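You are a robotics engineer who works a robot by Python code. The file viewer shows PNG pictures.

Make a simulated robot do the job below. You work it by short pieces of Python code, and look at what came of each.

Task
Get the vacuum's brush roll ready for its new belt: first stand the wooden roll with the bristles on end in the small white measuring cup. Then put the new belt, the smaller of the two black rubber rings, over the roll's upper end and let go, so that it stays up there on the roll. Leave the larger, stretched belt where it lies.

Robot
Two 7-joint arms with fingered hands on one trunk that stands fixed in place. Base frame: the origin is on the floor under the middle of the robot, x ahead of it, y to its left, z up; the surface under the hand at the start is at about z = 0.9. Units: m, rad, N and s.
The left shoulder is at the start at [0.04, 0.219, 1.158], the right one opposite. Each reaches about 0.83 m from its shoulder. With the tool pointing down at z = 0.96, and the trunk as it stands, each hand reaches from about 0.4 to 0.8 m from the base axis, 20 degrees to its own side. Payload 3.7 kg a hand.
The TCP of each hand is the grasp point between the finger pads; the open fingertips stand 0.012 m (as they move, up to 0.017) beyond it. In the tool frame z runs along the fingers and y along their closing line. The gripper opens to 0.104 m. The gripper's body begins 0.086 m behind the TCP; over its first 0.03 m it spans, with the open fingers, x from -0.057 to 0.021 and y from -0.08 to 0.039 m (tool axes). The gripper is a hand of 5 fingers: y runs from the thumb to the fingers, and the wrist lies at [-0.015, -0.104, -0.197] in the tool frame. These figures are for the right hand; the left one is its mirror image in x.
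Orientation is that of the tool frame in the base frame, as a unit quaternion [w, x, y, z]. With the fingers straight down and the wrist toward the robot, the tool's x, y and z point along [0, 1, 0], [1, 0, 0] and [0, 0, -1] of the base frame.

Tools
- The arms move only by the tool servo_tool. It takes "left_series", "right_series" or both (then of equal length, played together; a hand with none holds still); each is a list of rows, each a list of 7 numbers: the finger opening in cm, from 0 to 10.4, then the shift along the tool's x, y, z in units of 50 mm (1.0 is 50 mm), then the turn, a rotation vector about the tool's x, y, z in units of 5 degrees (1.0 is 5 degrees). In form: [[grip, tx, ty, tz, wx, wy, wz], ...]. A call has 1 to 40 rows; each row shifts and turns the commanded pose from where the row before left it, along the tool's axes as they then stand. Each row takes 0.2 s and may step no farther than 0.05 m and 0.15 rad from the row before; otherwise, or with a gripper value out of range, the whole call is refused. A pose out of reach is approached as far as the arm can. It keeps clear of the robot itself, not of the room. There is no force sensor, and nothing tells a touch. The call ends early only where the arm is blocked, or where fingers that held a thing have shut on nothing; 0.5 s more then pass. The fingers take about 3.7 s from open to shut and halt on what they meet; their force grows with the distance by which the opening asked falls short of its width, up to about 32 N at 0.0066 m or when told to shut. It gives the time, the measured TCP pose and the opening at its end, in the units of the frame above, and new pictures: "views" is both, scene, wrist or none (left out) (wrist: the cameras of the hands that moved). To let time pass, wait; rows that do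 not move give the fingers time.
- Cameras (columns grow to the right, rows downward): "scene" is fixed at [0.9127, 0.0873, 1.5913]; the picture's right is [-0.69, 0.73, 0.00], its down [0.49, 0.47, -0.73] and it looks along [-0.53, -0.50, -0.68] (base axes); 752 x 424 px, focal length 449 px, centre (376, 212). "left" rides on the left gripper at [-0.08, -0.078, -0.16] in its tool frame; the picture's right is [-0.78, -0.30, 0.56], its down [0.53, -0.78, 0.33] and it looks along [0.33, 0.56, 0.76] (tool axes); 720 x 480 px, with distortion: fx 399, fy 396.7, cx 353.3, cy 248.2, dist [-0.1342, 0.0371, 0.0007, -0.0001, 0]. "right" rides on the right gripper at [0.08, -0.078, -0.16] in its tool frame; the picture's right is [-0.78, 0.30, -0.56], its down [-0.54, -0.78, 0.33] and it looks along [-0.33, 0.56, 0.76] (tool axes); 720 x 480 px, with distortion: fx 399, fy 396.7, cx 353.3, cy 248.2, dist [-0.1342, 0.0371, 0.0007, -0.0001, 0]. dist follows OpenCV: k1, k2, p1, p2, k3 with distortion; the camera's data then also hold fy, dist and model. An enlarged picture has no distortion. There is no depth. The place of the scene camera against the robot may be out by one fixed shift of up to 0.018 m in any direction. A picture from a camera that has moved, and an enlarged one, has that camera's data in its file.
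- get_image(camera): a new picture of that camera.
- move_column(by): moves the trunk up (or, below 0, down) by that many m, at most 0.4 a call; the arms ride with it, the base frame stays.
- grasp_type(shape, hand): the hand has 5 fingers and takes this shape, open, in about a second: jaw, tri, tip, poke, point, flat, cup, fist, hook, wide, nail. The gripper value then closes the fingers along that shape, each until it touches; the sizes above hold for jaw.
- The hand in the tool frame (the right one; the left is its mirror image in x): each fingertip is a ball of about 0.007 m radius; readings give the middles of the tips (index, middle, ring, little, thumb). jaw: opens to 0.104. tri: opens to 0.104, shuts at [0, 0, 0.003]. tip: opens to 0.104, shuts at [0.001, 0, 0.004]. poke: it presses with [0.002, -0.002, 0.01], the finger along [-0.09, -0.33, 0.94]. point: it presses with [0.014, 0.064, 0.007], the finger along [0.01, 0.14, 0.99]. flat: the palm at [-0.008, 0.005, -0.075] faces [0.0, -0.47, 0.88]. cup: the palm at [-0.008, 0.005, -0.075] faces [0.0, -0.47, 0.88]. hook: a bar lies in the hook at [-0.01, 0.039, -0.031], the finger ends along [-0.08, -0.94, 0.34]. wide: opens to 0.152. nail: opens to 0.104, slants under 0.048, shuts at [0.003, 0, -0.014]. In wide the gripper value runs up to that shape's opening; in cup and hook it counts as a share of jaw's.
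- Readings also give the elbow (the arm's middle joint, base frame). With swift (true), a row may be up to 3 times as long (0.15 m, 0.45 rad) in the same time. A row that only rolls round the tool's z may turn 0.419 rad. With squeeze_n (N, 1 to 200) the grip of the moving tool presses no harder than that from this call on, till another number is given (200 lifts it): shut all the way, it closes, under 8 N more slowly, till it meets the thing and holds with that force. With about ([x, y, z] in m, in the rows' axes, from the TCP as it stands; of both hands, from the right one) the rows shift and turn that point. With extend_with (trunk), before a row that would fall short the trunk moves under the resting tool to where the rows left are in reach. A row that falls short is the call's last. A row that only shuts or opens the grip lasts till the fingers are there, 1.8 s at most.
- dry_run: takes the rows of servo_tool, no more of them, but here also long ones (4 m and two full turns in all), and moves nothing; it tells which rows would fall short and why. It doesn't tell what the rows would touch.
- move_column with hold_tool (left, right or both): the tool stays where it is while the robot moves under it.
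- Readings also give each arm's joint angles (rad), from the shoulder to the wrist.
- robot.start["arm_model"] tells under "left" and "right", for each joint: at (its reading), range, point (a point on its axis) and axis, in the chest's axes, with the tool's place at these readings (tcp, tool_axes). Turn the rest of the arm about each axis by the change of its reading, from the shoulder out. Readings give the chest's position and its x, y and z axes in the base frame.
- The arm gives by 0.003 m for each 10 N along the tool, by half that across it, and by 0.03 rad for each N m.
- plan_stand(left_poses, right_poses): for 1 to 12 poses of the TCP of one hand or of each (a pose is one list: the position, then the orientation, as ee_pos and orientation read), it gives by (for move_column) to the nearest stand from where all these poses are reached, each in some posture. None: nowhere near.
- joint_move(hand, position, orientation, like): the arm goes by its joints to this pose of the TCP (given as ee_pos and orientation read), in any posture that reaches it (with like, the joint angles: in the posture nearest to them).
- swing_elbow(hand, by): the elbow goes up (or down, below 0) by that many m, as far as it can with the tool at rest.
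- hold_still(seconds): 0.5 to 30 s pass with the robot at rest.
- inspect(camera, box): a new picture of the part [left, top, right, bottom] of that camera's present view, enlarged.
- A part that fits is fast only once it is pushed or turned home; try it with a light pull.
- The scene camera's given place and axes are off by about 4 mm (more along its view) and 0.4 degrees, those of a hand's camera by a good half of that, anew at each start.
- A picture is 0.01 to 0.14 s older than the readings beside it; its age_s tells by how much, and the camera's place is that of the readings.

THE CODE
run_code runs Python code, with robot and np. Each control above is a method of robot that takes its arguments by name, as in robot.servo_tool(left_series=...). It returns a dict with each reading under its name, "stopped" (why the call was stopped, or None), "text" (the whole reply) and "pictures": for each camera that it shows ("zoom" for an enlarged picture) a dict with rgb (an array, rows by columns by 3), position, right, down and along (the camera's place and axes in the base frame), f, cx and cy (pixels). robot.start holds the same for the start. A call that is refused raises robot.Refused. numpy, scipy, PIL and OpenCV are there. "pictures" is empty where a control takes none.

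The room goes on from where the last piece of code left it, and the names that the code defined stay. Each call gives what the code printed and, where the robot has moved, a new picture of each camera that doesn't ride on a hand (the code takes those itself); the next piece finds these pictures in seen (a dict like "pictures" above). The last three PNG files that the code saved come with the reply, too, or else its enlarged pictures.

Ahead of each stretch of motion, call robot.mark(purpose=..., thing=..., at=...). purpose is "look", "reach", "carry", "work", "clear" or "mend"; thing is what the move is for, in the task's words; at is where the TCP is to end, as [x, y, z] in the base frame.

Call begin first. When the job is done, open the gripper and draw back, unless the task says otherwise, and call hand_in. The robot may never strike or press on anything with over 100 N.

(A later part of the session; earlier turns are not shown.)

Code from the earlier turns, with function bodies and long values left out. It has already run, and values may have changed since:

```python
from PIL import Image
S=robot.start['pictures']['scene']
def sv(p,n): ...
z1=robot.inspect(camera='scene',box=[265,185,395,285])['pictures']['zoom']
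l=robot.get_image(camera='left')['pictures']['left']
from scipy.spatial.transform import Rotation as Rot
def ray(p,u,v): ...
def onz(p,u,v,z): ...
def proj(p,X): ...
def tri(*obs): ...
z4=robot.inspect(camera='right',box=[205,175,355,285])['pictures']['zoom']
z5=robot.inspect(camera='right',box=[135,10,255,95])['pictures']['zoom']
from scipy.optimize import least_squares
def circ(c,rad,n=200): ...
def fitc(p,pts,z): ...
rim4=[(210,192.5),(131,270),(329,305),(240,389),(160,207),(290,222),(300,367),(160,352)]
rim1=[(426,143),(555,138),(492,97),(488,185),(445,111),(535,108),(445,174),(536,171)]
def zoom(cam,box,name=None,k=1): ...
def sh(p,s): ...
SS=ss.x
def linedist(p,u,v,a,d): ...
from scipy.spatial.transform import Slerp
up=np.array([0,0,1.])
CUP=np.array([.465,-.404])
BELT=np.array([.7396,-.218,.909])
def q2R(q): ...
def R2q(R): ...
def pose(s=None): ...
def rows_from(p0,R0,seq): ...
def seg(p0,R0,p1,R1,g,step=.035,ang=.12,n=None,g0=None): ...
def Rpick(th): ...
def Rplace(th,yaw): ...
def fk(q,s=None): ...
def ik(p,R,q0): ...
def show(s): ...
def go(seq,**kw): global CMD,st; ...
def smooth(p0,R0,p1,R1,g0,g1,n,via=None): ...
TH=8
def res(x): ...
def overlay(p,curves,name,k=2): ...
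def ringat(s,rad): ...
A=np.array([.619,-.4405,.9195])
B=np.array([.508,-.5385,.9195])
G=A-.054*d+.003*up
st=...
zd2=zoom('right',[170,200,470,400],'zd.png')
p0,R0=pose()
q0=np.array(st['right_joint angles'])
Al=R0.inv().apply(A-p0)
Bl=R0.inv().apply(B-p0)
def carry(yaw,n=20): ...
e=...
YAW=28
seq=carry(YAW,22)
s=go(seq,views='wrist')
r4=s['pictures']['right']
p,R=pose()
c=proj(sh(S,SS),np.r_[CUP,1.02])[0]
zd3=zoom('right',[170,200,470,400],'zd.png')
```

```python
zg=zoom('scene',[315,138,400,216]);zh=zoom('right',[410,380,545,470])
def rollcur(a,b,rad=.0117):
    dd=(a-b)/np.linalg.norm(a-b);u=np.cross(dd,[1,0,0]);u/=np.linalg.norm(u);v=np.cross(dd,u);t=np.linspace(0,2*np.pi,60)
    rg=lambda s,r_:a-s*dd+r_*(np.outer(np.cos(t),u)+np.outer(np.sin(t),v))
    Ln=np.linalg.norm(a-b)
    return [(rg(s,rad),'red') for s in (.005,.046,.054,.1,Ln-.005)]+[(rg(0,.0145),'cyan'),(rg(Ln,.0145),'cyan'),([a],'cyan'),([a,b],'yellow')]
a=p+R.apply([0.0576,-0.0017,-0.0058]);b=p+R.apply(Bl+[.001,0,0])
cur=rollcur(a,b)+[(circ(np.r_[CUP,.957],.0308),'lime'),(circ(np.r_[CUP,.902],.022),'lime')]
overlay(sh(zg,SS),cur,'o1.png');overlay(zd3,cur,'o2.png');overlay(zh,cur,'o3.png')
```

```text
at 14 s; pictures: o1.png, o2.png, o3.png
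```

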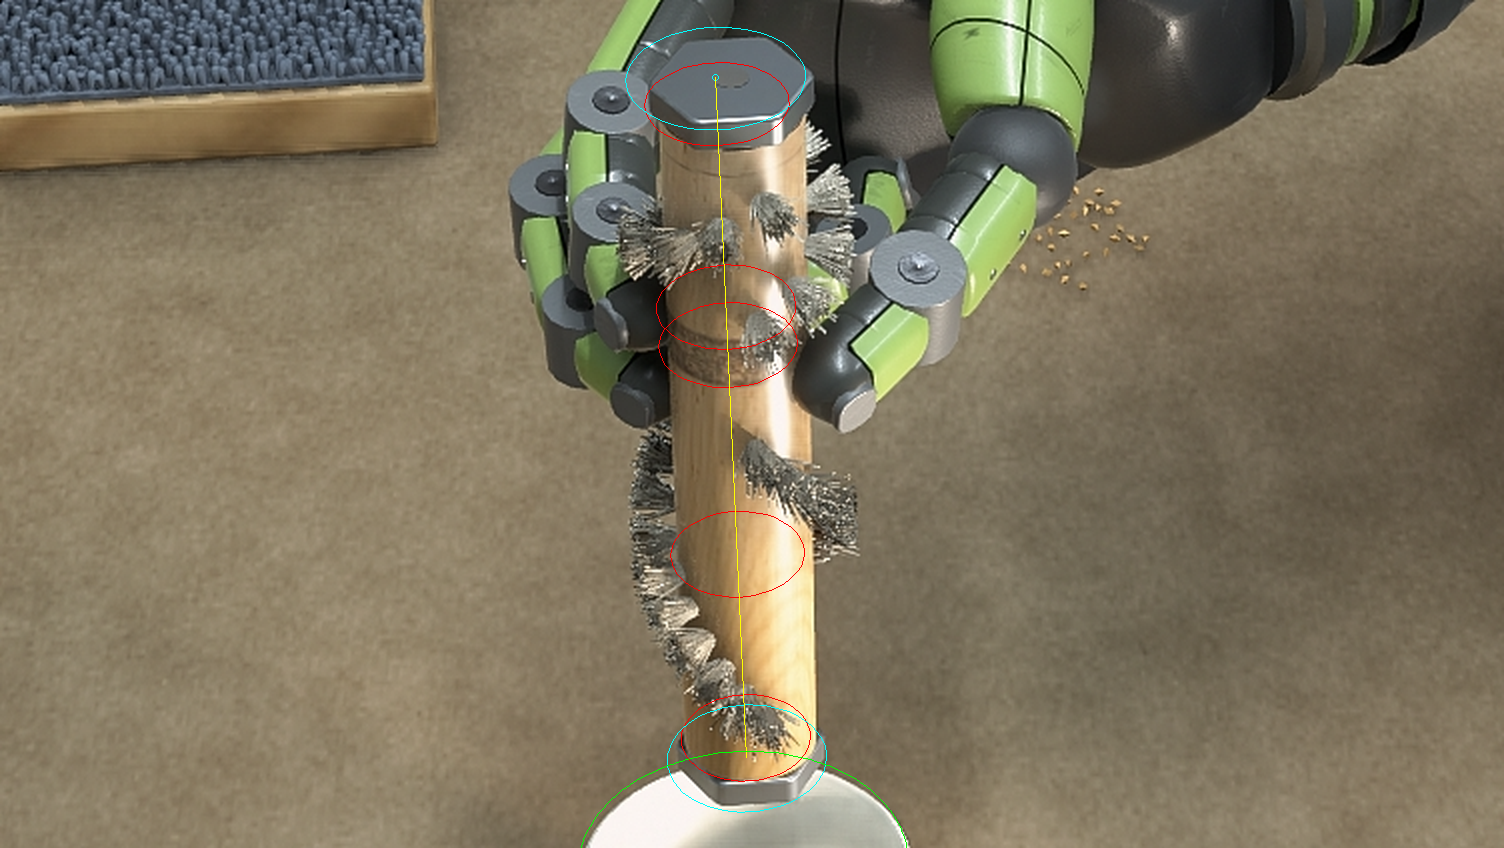

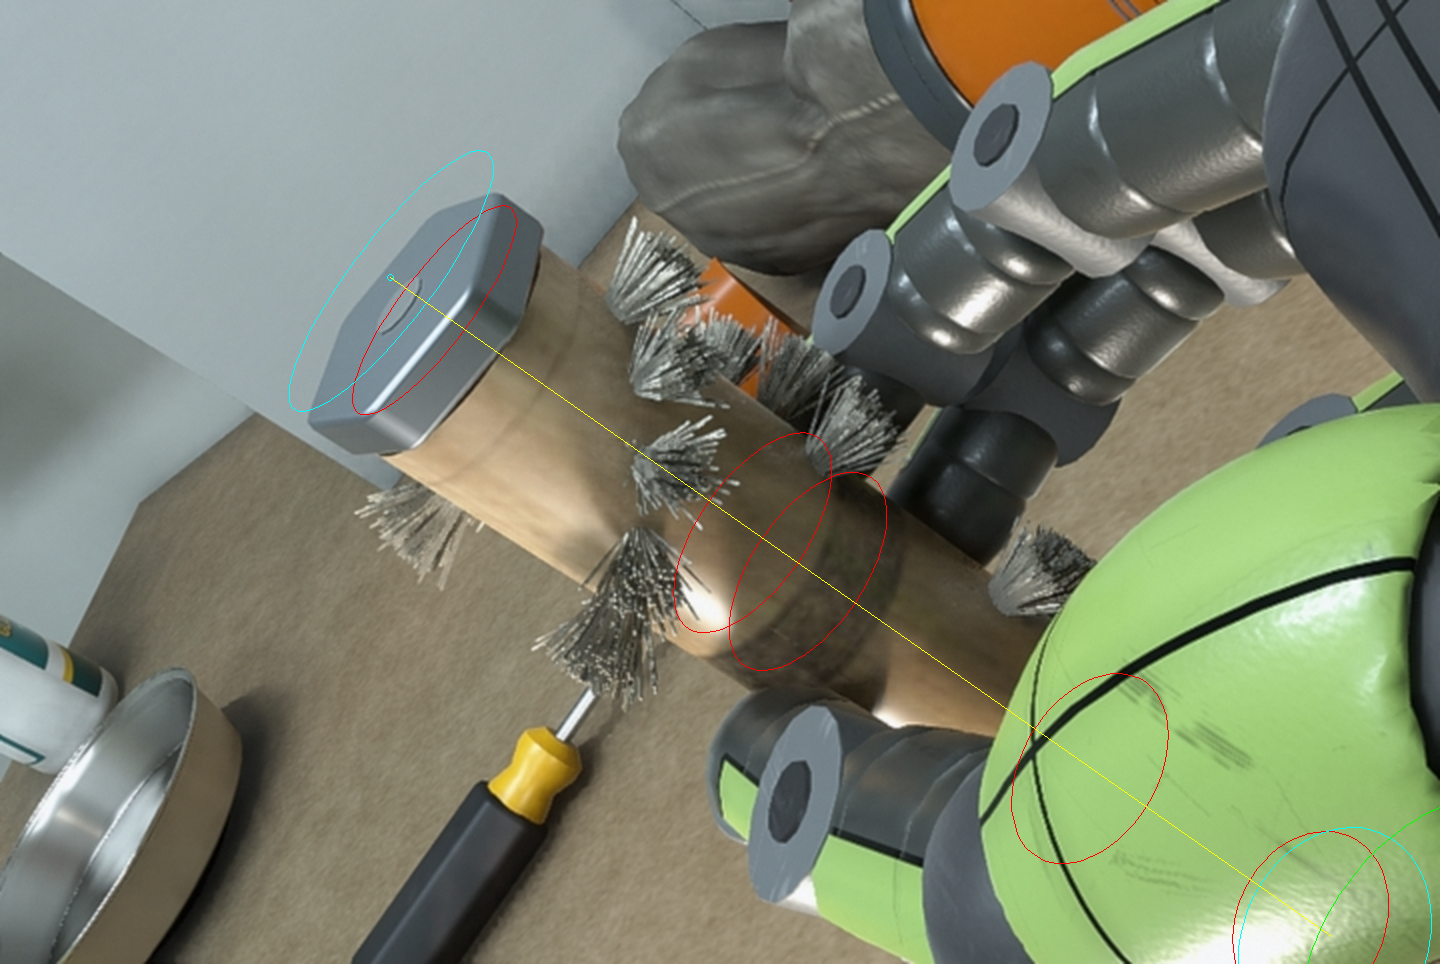

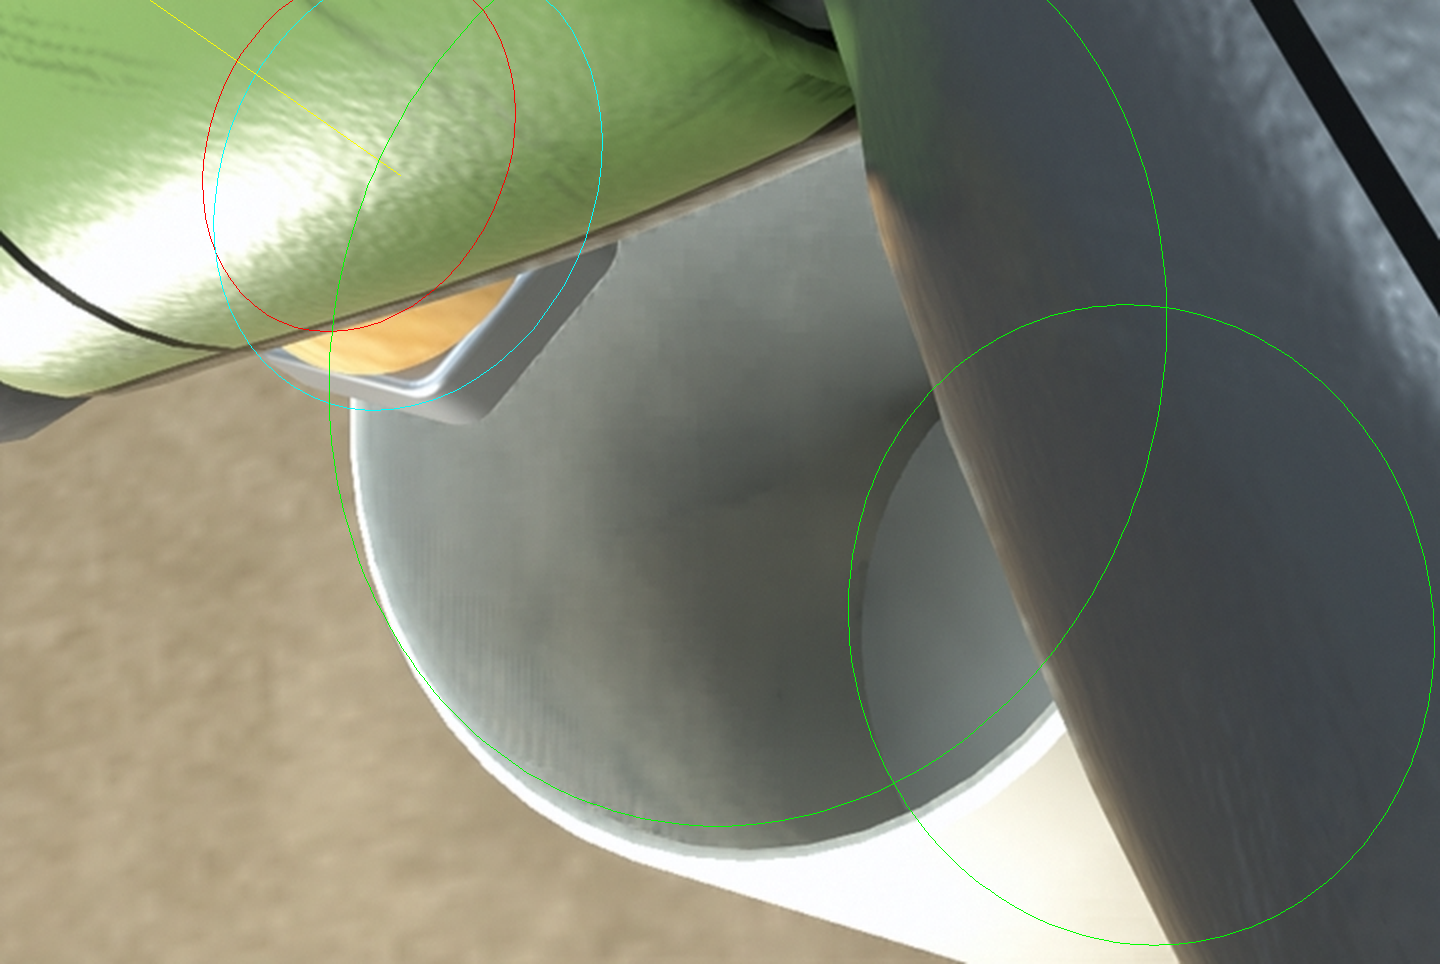

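```python
def ringres(p,u,v,c,nrm,rad):
    e1=np.cross(nrm,[1,0,0]);e1/=np.linalg.norm(e1);e2=np.cross(nrm,e1);t=np.linspace(0,2*np.pi,1441)
    P=c+rad*(np.outer(np.cos(t),e1)+np.outer(np.sin(t),e2));o,w=ray(p,u,v)
    dist=np.linalg.norm(np.cross(P-o,w),axis=1).min()
    X=o+w*((c-o)@nrm)/(w@nrm);return dist*np.sign(np.linalg.norm(X-c)-rad)
def ptres(p,u,v,X):
    o,w=ray(p,u,v);e=(X-o)-w*((X-o)@w);return [e@p['right'],e@p['down']]
rimh=[(175,215),(199,325),(265,400),(375,430),(470,404)]
def res(x):
    a=x[:3];dd=np.array([x[3],x[4],1]);dd/=np.linalg.norm(dd);Ln=x[5];rad=x[6];s3=SS+x[7:10];c=x[10:13];rc=x[13]
    Z=sh(zg,s3);o=ptres(zd3,200,151,a)+ptres(Z,366,38.5,a)
    for P,u,v in [(zd3,197,228),(zd3,272,124),(zd3,370,342),(zd3,490,284),(Z,330.5,78),(Z,403,78),(Z,336.5,222),(Z,406.5,215),(Z,342,365),(Z,408,360)]: o.append(abs(linedist(P,u,v,a,dd))-rad)
    for P,u,v in [(zh,142,174),(zh,185,187),(zh,225,172),(zh,254,141),(Z,375,390)]: o.append(ringres(P,u,v,a-(Ln-.005)*dd,dd,rad))
    for u,v in rimh:o.append(ringres(zh,u,v,c,up,rc))
    for u,v in rim1:o.append(ringres(sh(z1,s3),u,v,c,up,rc)*.7)
    for u,v in rim4:o.append(ringres(z4,u,v,c,up,rc)*.2)
    return np.r_[o,x[7:10]*.15,(Ln-.148)*.2]*1000
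f=least_squares(res,[*a,0,0,.148,.0117,0,0,0,*CUP,.957,.0308],diff_step=None,x_scale=.001,jac='3-point');print(f.x,'\n',f.fun)
a=f.x[:3];dd=np.r_[f.x[3:5],1];dd/=np.linalg.norm(dd);L=f.x[5];b=a-L*dd;print(a,b,np.degrees(f.x[3:5]))
```

```text
[ 0.464  -0.3992  1.134  -0.007   0.0004  0.1485  0.0119 -0.0001  0.0008
 -0.0002  0.4644 -0.4028  0.9545  0.0308] 
 [-0.0139  0.1585 -0.098  -0.0706 -0.3632 -0.1914  0.1996 -0.1444 -0.0108
 -0.0984  0.0539  0.2275  0.291  -0.1905  0.0678  0.1693  0.1314  0.0349
 -0.1931 -0.3643  0.1655  0.1443 -0.119   0.1115 -0.0642  0.2124 -0.1186
 -0.1438 -0.1692  0.0957  0.1051 -0.0398  0.3153 -0.7221  0.6217 -0.153
  0.0646  0.6446  0.2162 -0.5915 -0.0201  0.1272 -0.0305  0.0931]
[ 0.464  -0.3992  1.134 ] [ 0.465  -0.3993  0.9856] [-0.3984  0.0243]
at 14 s; pictures: none, as the robot has not moved
```

```python
CUP=f.x[10:12].copy();SS=SS+f.x[7:10];RIMZ=f.x[12]
p0,R0=pose();Al=R0.inv().apply(a-p0);Bl=R0.inv().apply(b-p0)
R1=Rot.from_rotvec(np.cross(dd,up))*R0
PP=np.r_[CUP,.902]-R1.apply(Bl);print(PP)
robot.mark(purpose='carry',thing='wooden brush roll',at=PP.tolist())
s=go(smooth(p0,R0,PP+.013*up,R1,0,0,8,via=[PP+.06*up]))
def chk():
    global zg,zh,zd3
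    p,R=pose();a=p+R.apply(Al);b=p+R.apply(Bl);print('a',a,'b',b)
    zg=zoom('scene',[310,165,405,250]);zh=zoom('right',[210,225,540,445])
    cur=rollcur(a,b,.0119)+[(circ(np.r_[CUP,RIMZ],.0308),'lime')]
    overlay(sh(zg,SS),cur,'o1.png');overlay(zh,cur,'o2.png')
chk()
```

```text
[ 0.4659 -0.4065  0.994 ]
t 16.4 stopped None 
pos [0.4666, -0.4059, 1.0076] [-0.162, 0.733, 0.183, 0.635] w 0.0173 
tips [[0.009, 0.0152, 0.0044], [-0.0091, 0.0139, 0.0032], [-0.0241, -0.004, -0.0661], [-0.0367, -0.0069, -0.0704], [-0.0018, -0.019, 0.003]] 
q [-0.332, 0.583, 0.478, 2.227, 0.408, -0.602, 1.796] elbow [-0.0263, -0.4003, 0.9029] chest [0.0015, -0.0009, 1.157]
err mm [0.7333 0.6421 0.5762] deg [-0.0243 -0.3984 -0.    ]
a [ 0.4648 -0.4021  1.064 ] b [ 0.4658 -0.4022  0.9156]
at 16 s; pictures: scene, o1.png, o2.png
```

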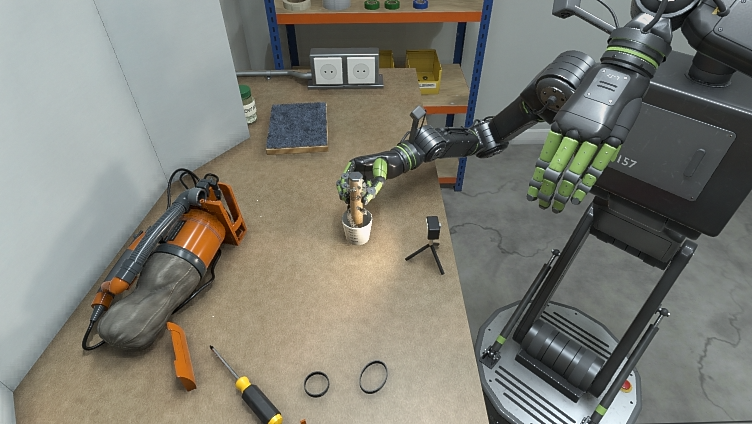

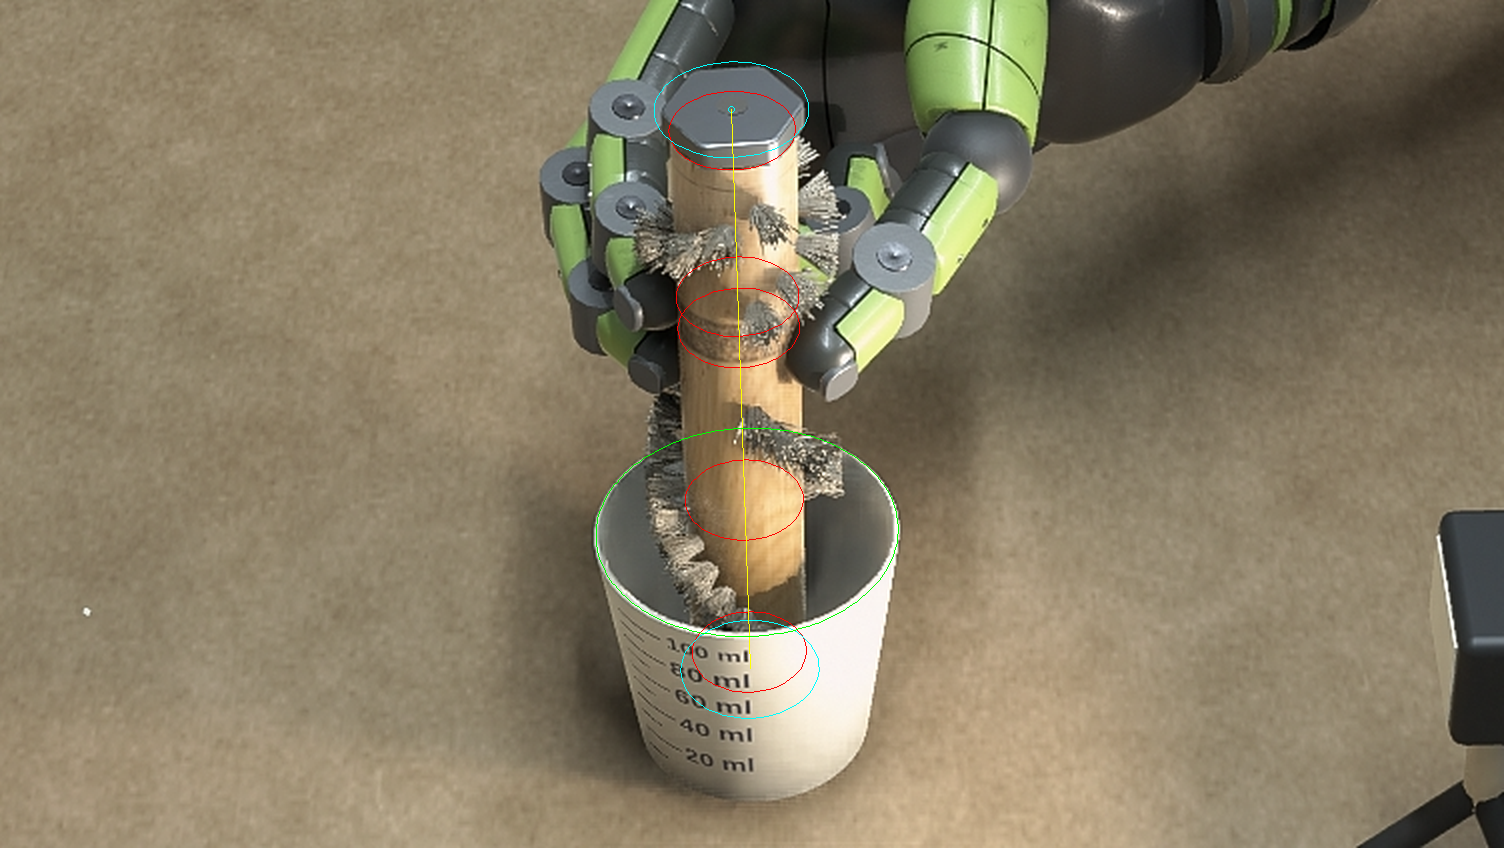

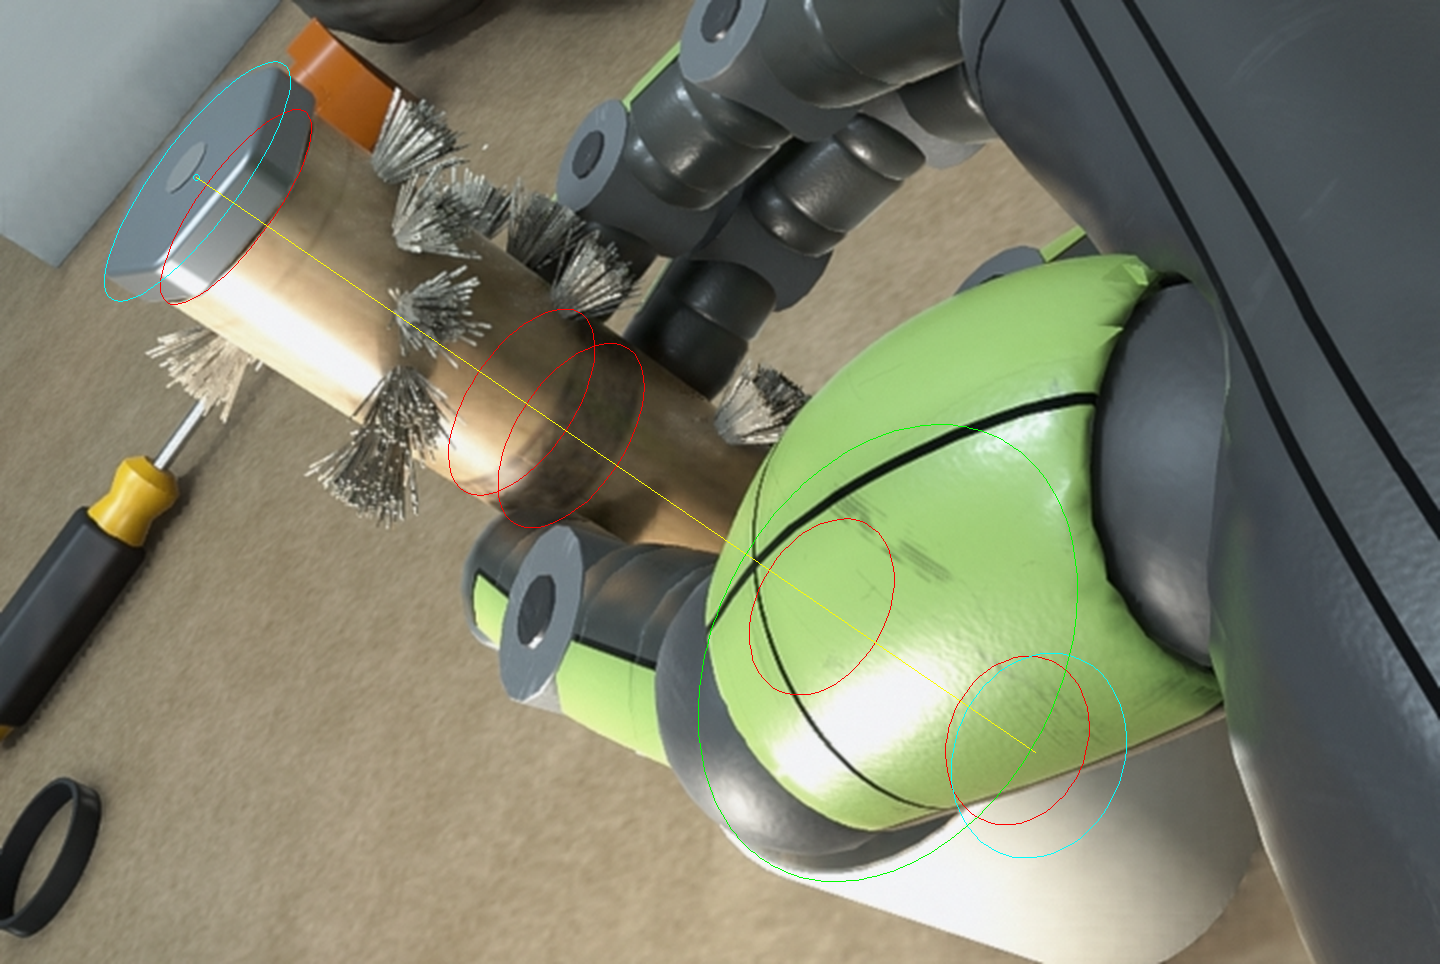

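```python
w0=zoom('right',[210,225,330,305]);g0=zoom('scene',[335,165,380,200])
p0,R0=pose()
s=go(seg(p0,R0,PP+[0,0,-.0008],R1,0,n=5))
w1=zoom('right',[210,225,330,305]);g1=zoom('scene',[335,165,380,200])
def side(ps,name): Image.fromarray(np.concatenate([np.asarray(q['rgb']) for q in ps],1).astype('uint8')).save(name)
chk();side([w0,w1],'w.png')
```

```text
t 17.7 stopped None 
pos [0.4645, -0.4081, 0.9949] [-0.162, 0.735, 0.182, 0.633] w 0.0173 
tips [[0.0084, 0.0138, 0.0038], [-0.0075, 0.0143, 0.0038], [-0.0241, -0.004, -0.0661], [-0.0367, -0.0069, -0.0704], [0.0008, -0.0193, 0.0034]] 
q [-0.347, 0.569, 0.469, 2.204, 0.405, -0.567, 1.778] elbow [-0.0325, -0.3956, 0.906] chest [0.0011, -0.0005, 1.1571]
err mm [-1.3667 -1.5579  1.6762] deg [-0.0309 -0.0664 -0.0887]
a [ 0.463  -0.4043  1.0513] b [ 0.4632 -0.4044  0.9029]
at 18 s; pictures: scene, o1.png, o2.png, w.png
```

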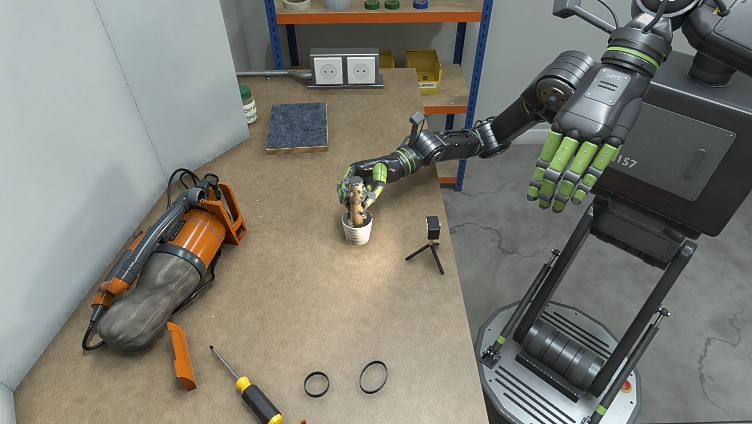

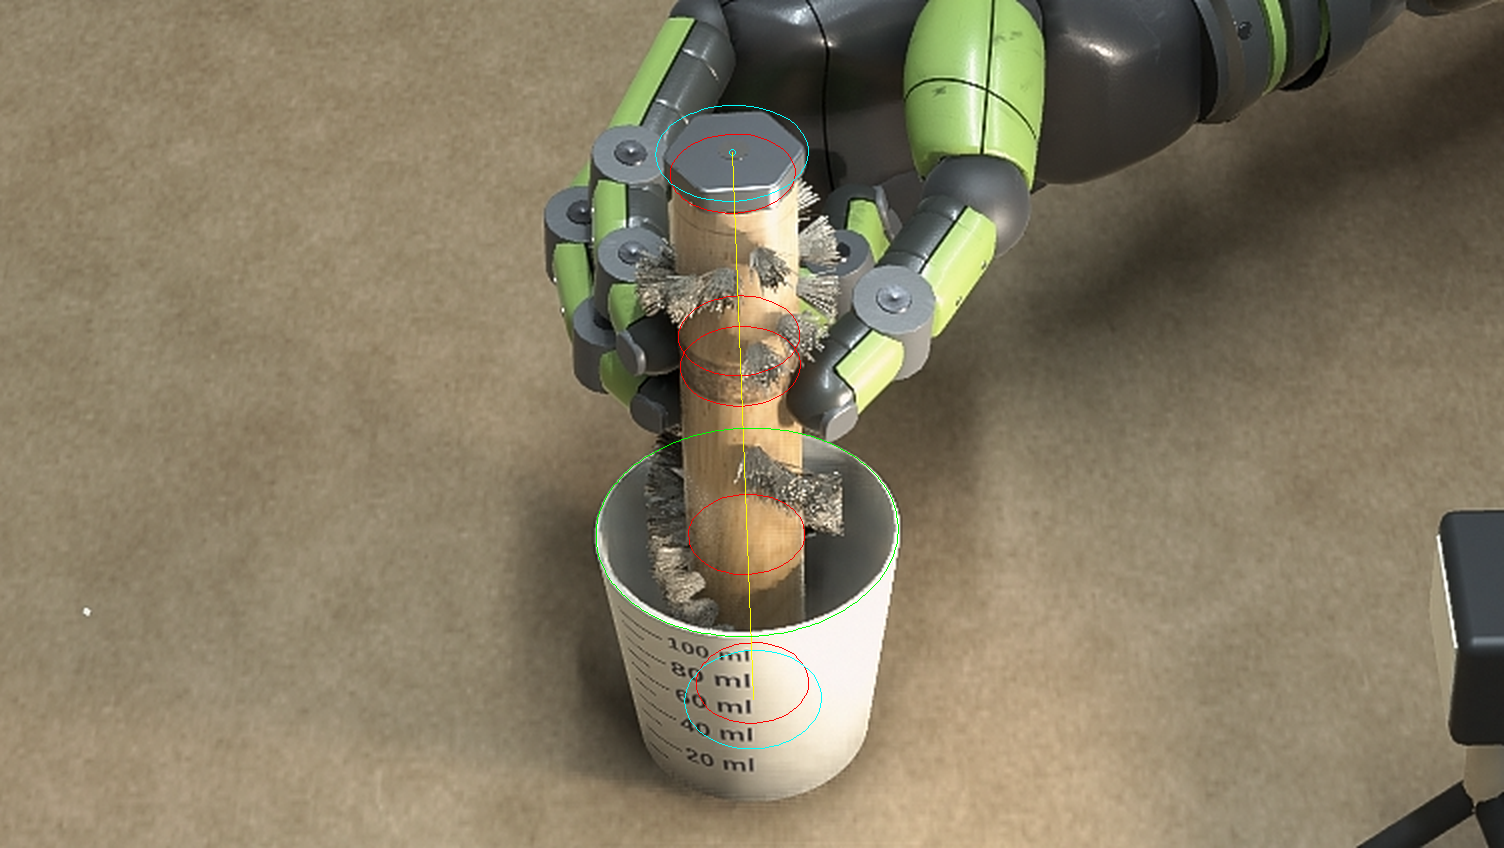

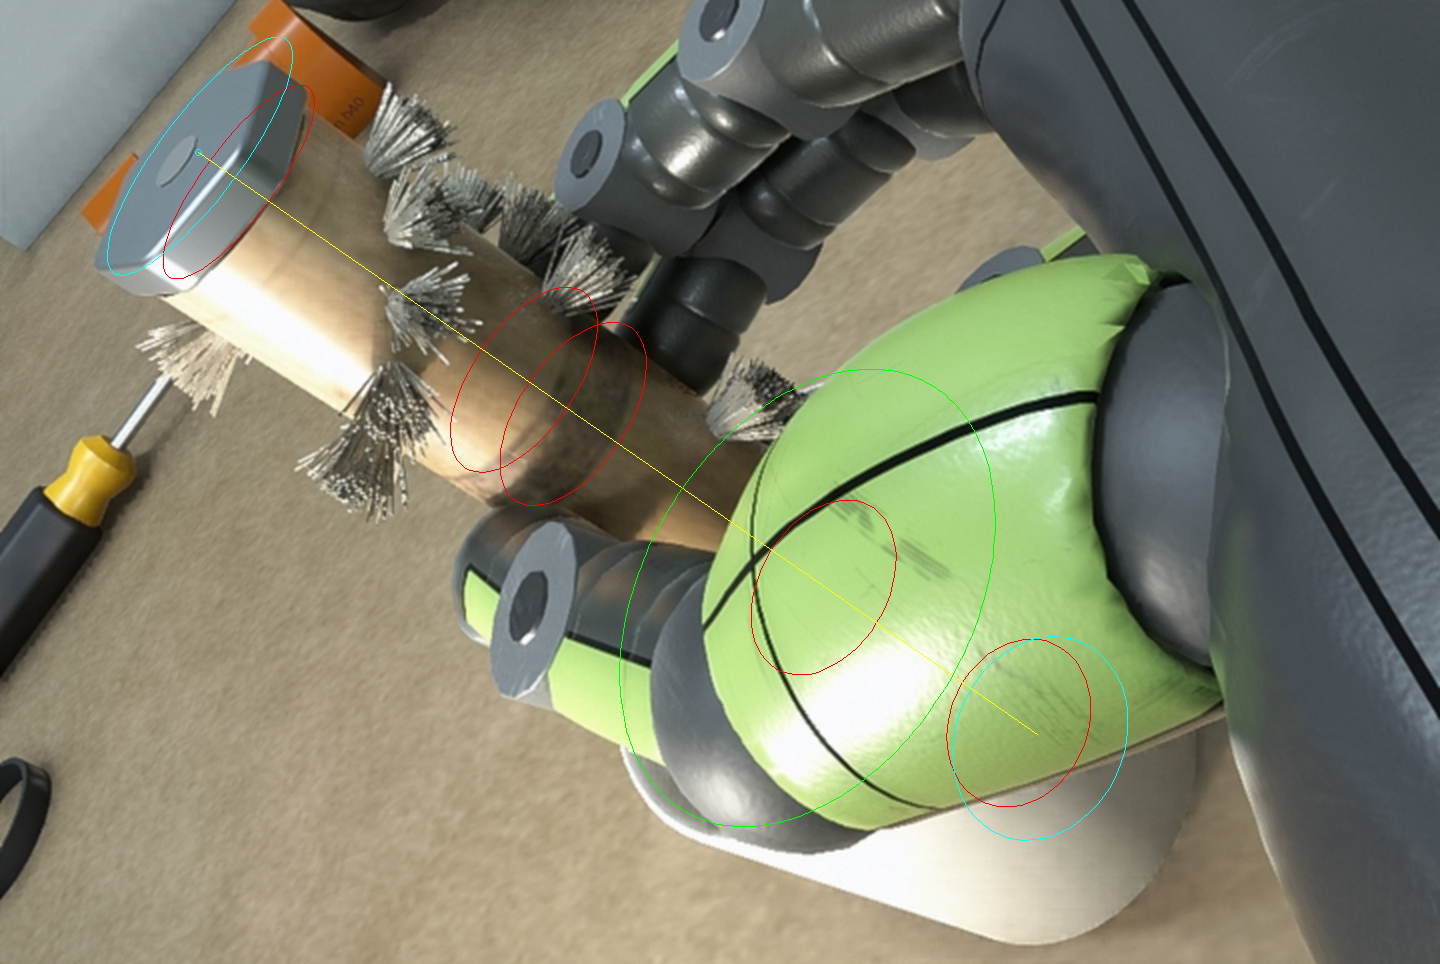

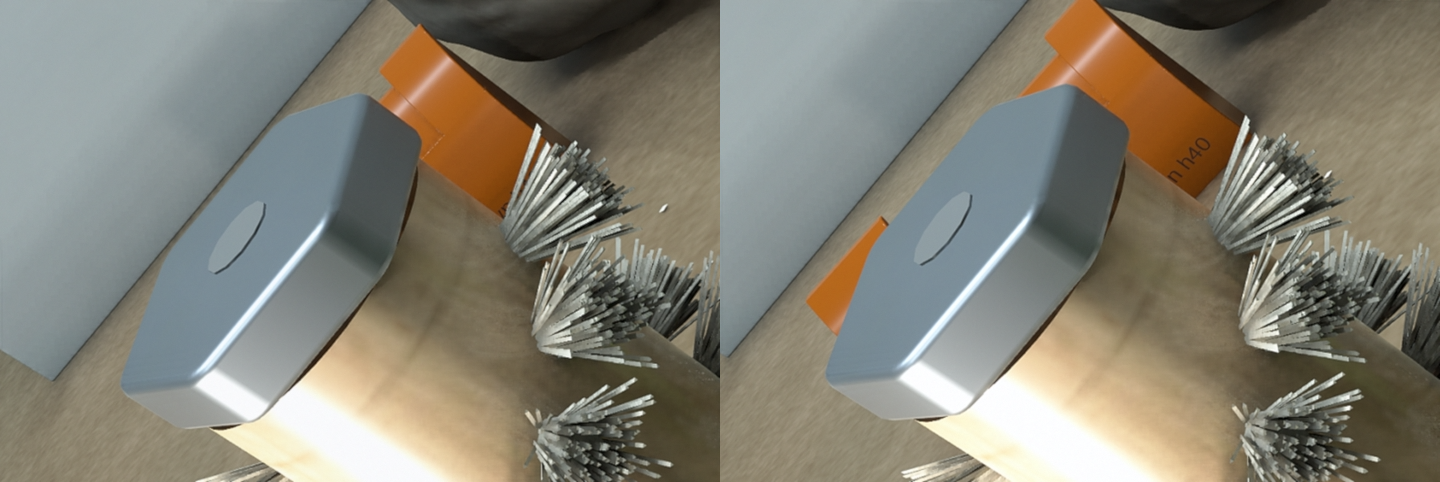

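```python
p0,R0=pose()
robot.mark(purpose='clear',thing='wooden brush roll',at=(p0+R0.apply([0,0,-.05])+.09*up).tolist())
s=robot.servo_tool(right_series=[[g,0,0,0,0,0,0] for g in (2.2,2.8,7.0)]);st={**st,**s};show(st)
chk()
```

```text
t 19.8 stopped None 
pos [0.4647, -0.4086, 0.9921] [-0.163, 0.735, 0.182, 0.632] w 0.071 
tips [[0.0094, 0.0422, 0.0041], [-0.0085, 0.0417, 0.0037], [-0.0249, -0.0067, -0.0546], [-0.0354, -0.0071, -0.0626], [0.0001, -0.0418, 0.0023]] 
q [-0.349, 0.565, 0.468, 2.201, 0.405, -0.562, 1.777] elbow [-0.0334, -0.3972, 0.9047] chest [0.0014, -0.0008, 1.157]
a [ 0.4633 -0.4049  1.0485] b [ 0.4632 -0.4048  0.9001]
at 20 s; pictures: scene, o1.png, o2.png
```

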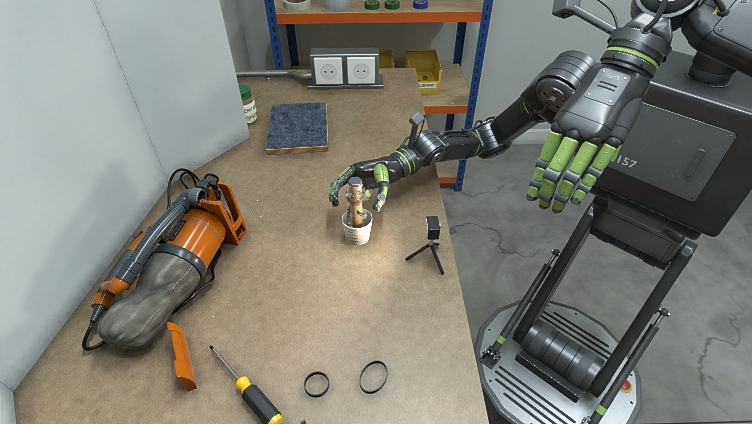

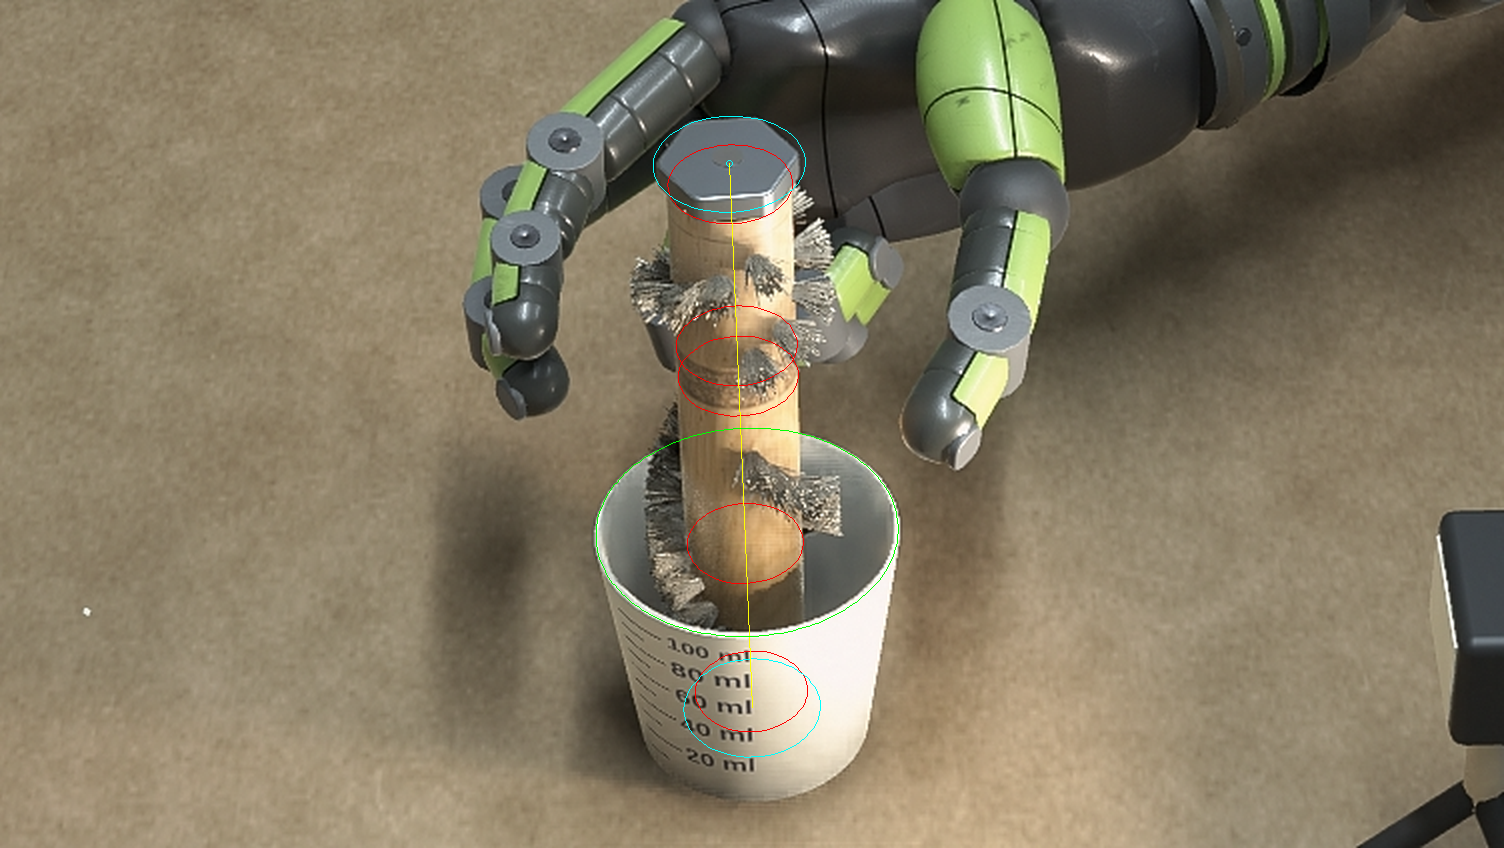

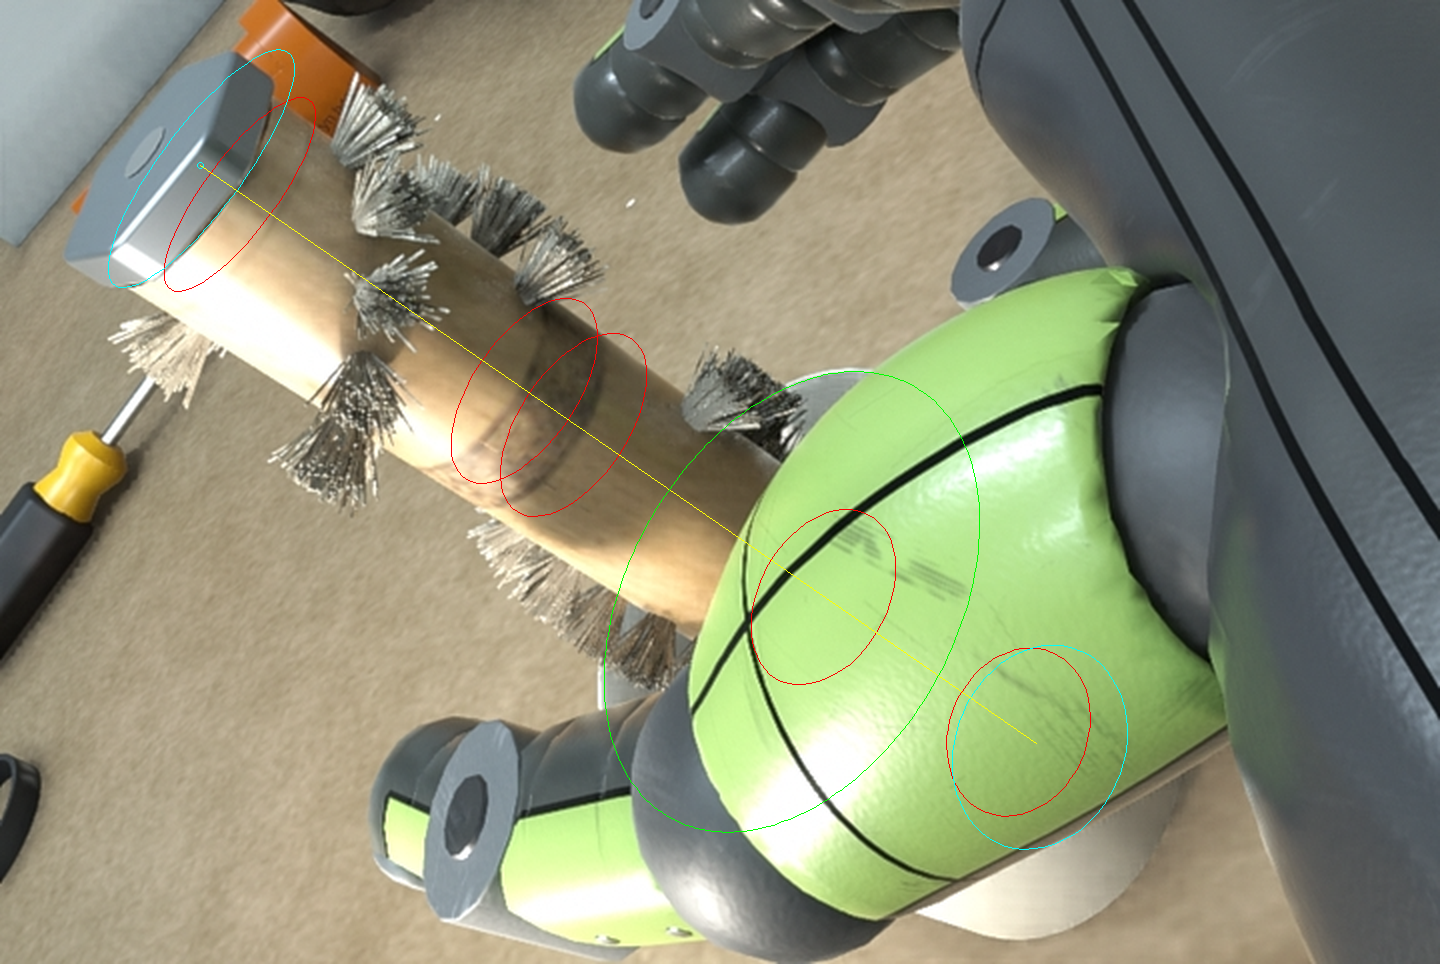

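```python
TOP,e=tri((zh,73,76),(sh(zg,SS),363.5,79));print('top',TOP,e)
zs0=zoom('scene',[330,165,385,215])
print('screwdriver',[onz(z5,u,v,.912) for u,v in ((600,185),(690,270))],[onz(l,u,v,.912) for u,v in ((462,88),(510,55))])
def Rdown(yaw):
    y=np.array([np.cos(np.radians(yaw)),np.sin(np.radians(yaw)),0]);z=-up
    return Rot.from_matrix(np.stack([np.cross(y,z),y,z],1))
HP=np.array([[.009,.042,.004,.007],[-.009,.042,.004,.007],[0,-.042,.003,.008],[-.025,.031,-.04,.01],[-.025,.005,-.04,.009],[-.042,.031,-.05,.009],[-.038,.005,-.05,.009],[-.04,0,-.1,.022],[-.015,-.05,-.14,.04],[-.015,-.104,-.197,.05],[.08,-.078,-.16,.025]])
def clear(p,R,c,top,rad):
    X=p+R.apply(HP[:,:3]);dr=np.maximum(np.linalg.norm(X[:,:2]-c,axis=1)-rad,0);dz=np.maximum(X[:,2]-top,0);return (np.hypot(dr,dz)-HP[:,3]).min()
p0,R0=pose();BY=-30;H=np.r_[BELT[:2],.965]
hz=R0.apply([0,0,1]);hz[2]=0;hz/=np.linalg.norm(hz)
v0=p0-.06*hz+.2*up;v1=H+np.array([-.10,-.08,.24]);sl=Slerp([0,1],Rot.concatenate([R0,Rdown(BY)]));seq=[];n=24
for t in np.arange(1,n+1)/n:
    u=.4*t+.6*(3*t*t-2*t**3);w=np.clip((t-.15)/.8,0,1);w=min(1,.6*w+.4*(3*w*w-2*w**3))
    seq.append((7-1.4*np.clip((t-.5)/.4,0,1),(1-u)**3*p0+3*u*(1-u)**2*v0+3*u*u*(1-u)*v1+u**3*H,sl(w)))
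q=np.array(st['right_joint angles'])
for g,p,R in seq:
    q,e=ik(p,R,q);print(p,'%.3f %.3f'%(clear(p,R,TOP[:2],1.052,.021),clear(p,R,np.array([.41,-.247]),1.03,.035)),q.round(2),fk(q)[2][3].round(2))
rows=rows_from(p0,R0,seq);print(np.linalg.norm(np.array(rows)[:,1:4],axis=1).max(),np.linalg.norm(np.array(rows)[:,4:],axis=1).max()*5/57.3)
print(robot.dry_run(right_series=rows_from(p0,R0,seq+[(5.6,np.r_[BELT[:2],.911],Rdown(BY))]))['text'])
```

```text
top [ 0.4661 -0.4026  1.0528] [0.0002599772732864946, 0.00025997727328626747]
screwdriver [array([ 0.8257, -0.2125,  0.912 ]), array([ 0.8211, -0.2528,  0.912 ])] [array([ 0.8236, -0.2111,  0.912 ]), array([ 0.8196, -0.2964,  0.912 ])]
[ 0.4619 -0.4101  1.0037] 0.009 0.086 [-0.36  0.6   0.5   2.21  0.44 -0.58  1.79] [-0.03 -0.4   0.91]
[ 0.4592 -0.4115  1.018 ] 0.009 0.087 [-0.36  0.62  0.53  2.24  0.46 -0.61  1.8 ] [-0.03 -0.41  0.92]
[ 0.4574 -0.4123  1.0343] 0.010 0.088 [-0.36  0.65  0.56  2.26  0.49 -0.66  1.82] [-0.03 -0.42  0.92]
[ 0.4569 -0.4122  1.0517] 0.010 0.090 [-0.35  0.7   0.59  2.29  0.52 -0.72  1.83] [-0.02 -0.43  0.93]
[ 0.4585 -0.4108  1.0695] 0.017 0.094 [-0.33  0.79  0.62  2.3   0.57 -0.8   1.84] [-0.01 -0.45  0.95]
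[ 0.4626 -0.4079  1.0868] 0.029 0.100 [-0.31  0.89  0.63  2.3   0.63 -0.88  1.85] [-0.   -0.47  0.97]
[ 0.4695 -0.4033  1.1029] 0.038 0.107 [-0.27  1.    0.63  2.29  0.69 -0.95  1.86] [ 0.01 -0.49  1.  ]
[ 0.4793 -0.3968  1.117 ] 0.048 0.114 [-0.23  1.13  0.59  2.26  0.74 -1.    1.88] [ 0.03 -0.51  1.03]
[ 0.492  -0.3885  1.1286] 0.059 0.120 [-0.18  1.29  0.53  2.22  0.8  -1.01  1.92] [ 0.04 -0.53  1.08]
[ 0.5074 -0.3784  1.1371] 0.072 0.126 [-0.19  1.51  0.47  2.16  0.87 -0.95  2.  ] [ 0.06 -0.53  1.14]
[ 0.5252 -0.3669  1.1422] 0.082 0.132 [-0.28  1.72  0.48  2.09  0.94 -0.87  2.05] [ 0.07 -0.53  1.21]
[ 0.5449 -0.354   1.1435] 0.090 0.137 [-0.37  1.9   0.51  2.01  1.03 -0.82  2.05] [ 0.1  -0.51  1.26]
[ 0.5658 -0.3402  1.141 ] 0.100 0.142 [-0.46  2.05  0.55  1.92  1.12 -0.79  2.01] [ 0.12 -0.49  1.29]
[ 0.5876 -0.3258  1.1347] 0.112 0.148 [-0.54  2.19  0.58  1.82  1.22 -0.77  1.94] [ 0.15 -0.47  1.31]
[ 0.6094 -0.3111  1.1246] 0.126 0.156 [-0.63  2.31  0.61  1.71  1.32 -0.76  1.85] [ 0.18 -0.44  1.33]
[ 0.6308 -0.2967  1.1113] 0.141 0.165 [-0.72  2.41  0.64  1.59  1.41 -0.77  1.75] [ 0.21 -0.42  1.33]
[ 0.6512 -0.2827  1.095 ] 0.154 0.176 [-0.81  2.51  0.67  1.47  1.49 -0.79  1.64] [ 0.24 -0.39  1.33]
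[ 0.6701 -0.2695  1.0765] 0.170 0.187 [-0.97  2.55  0.84  1.34  1.46 -0.9   1.53] [ 0.27 -0.38  1.3 ]
[ 0.6871 -0.2574  1.0565] 0.186 0.189 [-1.13  2.55  1.05  1.26  1.35 -0.98  1.45] [ 0.29 -0.38  1.26]
[ 0.7021 -0.2465  1.0357] 0.200 0.190 [-1.13  2.55  0.96  1.29  1.32 -0.83  1.48] [ 0.29 -0.38  1.26]
[ 0.7148 -0.2371  1.0152] 0.214 0.192 [-1.13  2.55  0.88  1.31  1.28 -0.69  1.53] [ 0.29 -0.38  1.26]
[ 0.7253 -0.2292  0.996 ] 0.226 0.195 [-1.13  2.55  0.82  1.34  1.22 -0.59  1.58] [ 0.29 -0.38  1.26]
[ 0.7335 -0.2228  0.9789] 0.234 0.197 [-1.13  2.55  0.77  1.36  1.15 -0.51  1.65] [ 0.29 -0.38  1.26]
[ 0.7396 -0.218   0.965 ] 0.236 0.195 [-1.13  2.55  0.73  1.37  1.09 -0.46  1.73] [ 0.29 -0.38  1.26]
0.591413048855505 0.09437099868330659
right hand would fall short: row 19, 20, 21, 22, 23, 24, 25 (row 19: joint 1, 2 at its end (1 is at the shoulder); short by 0.004 m and 0.017 rad; another posture of the arm reaches the last pose; with extend_with the robot looks for a place from which the rows are in reach)
right fingertips at the last pose, as now bent (base frame): [[0.781, -0.231, 0.907], [0.772, -0.247, 0.907], [0.722, -0.236, 0.966], [0.716, -0.245, 0.974], [0.703, -0.196, 0.908]]
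at 20 s; pictures: scene, 067_zoom.png
```

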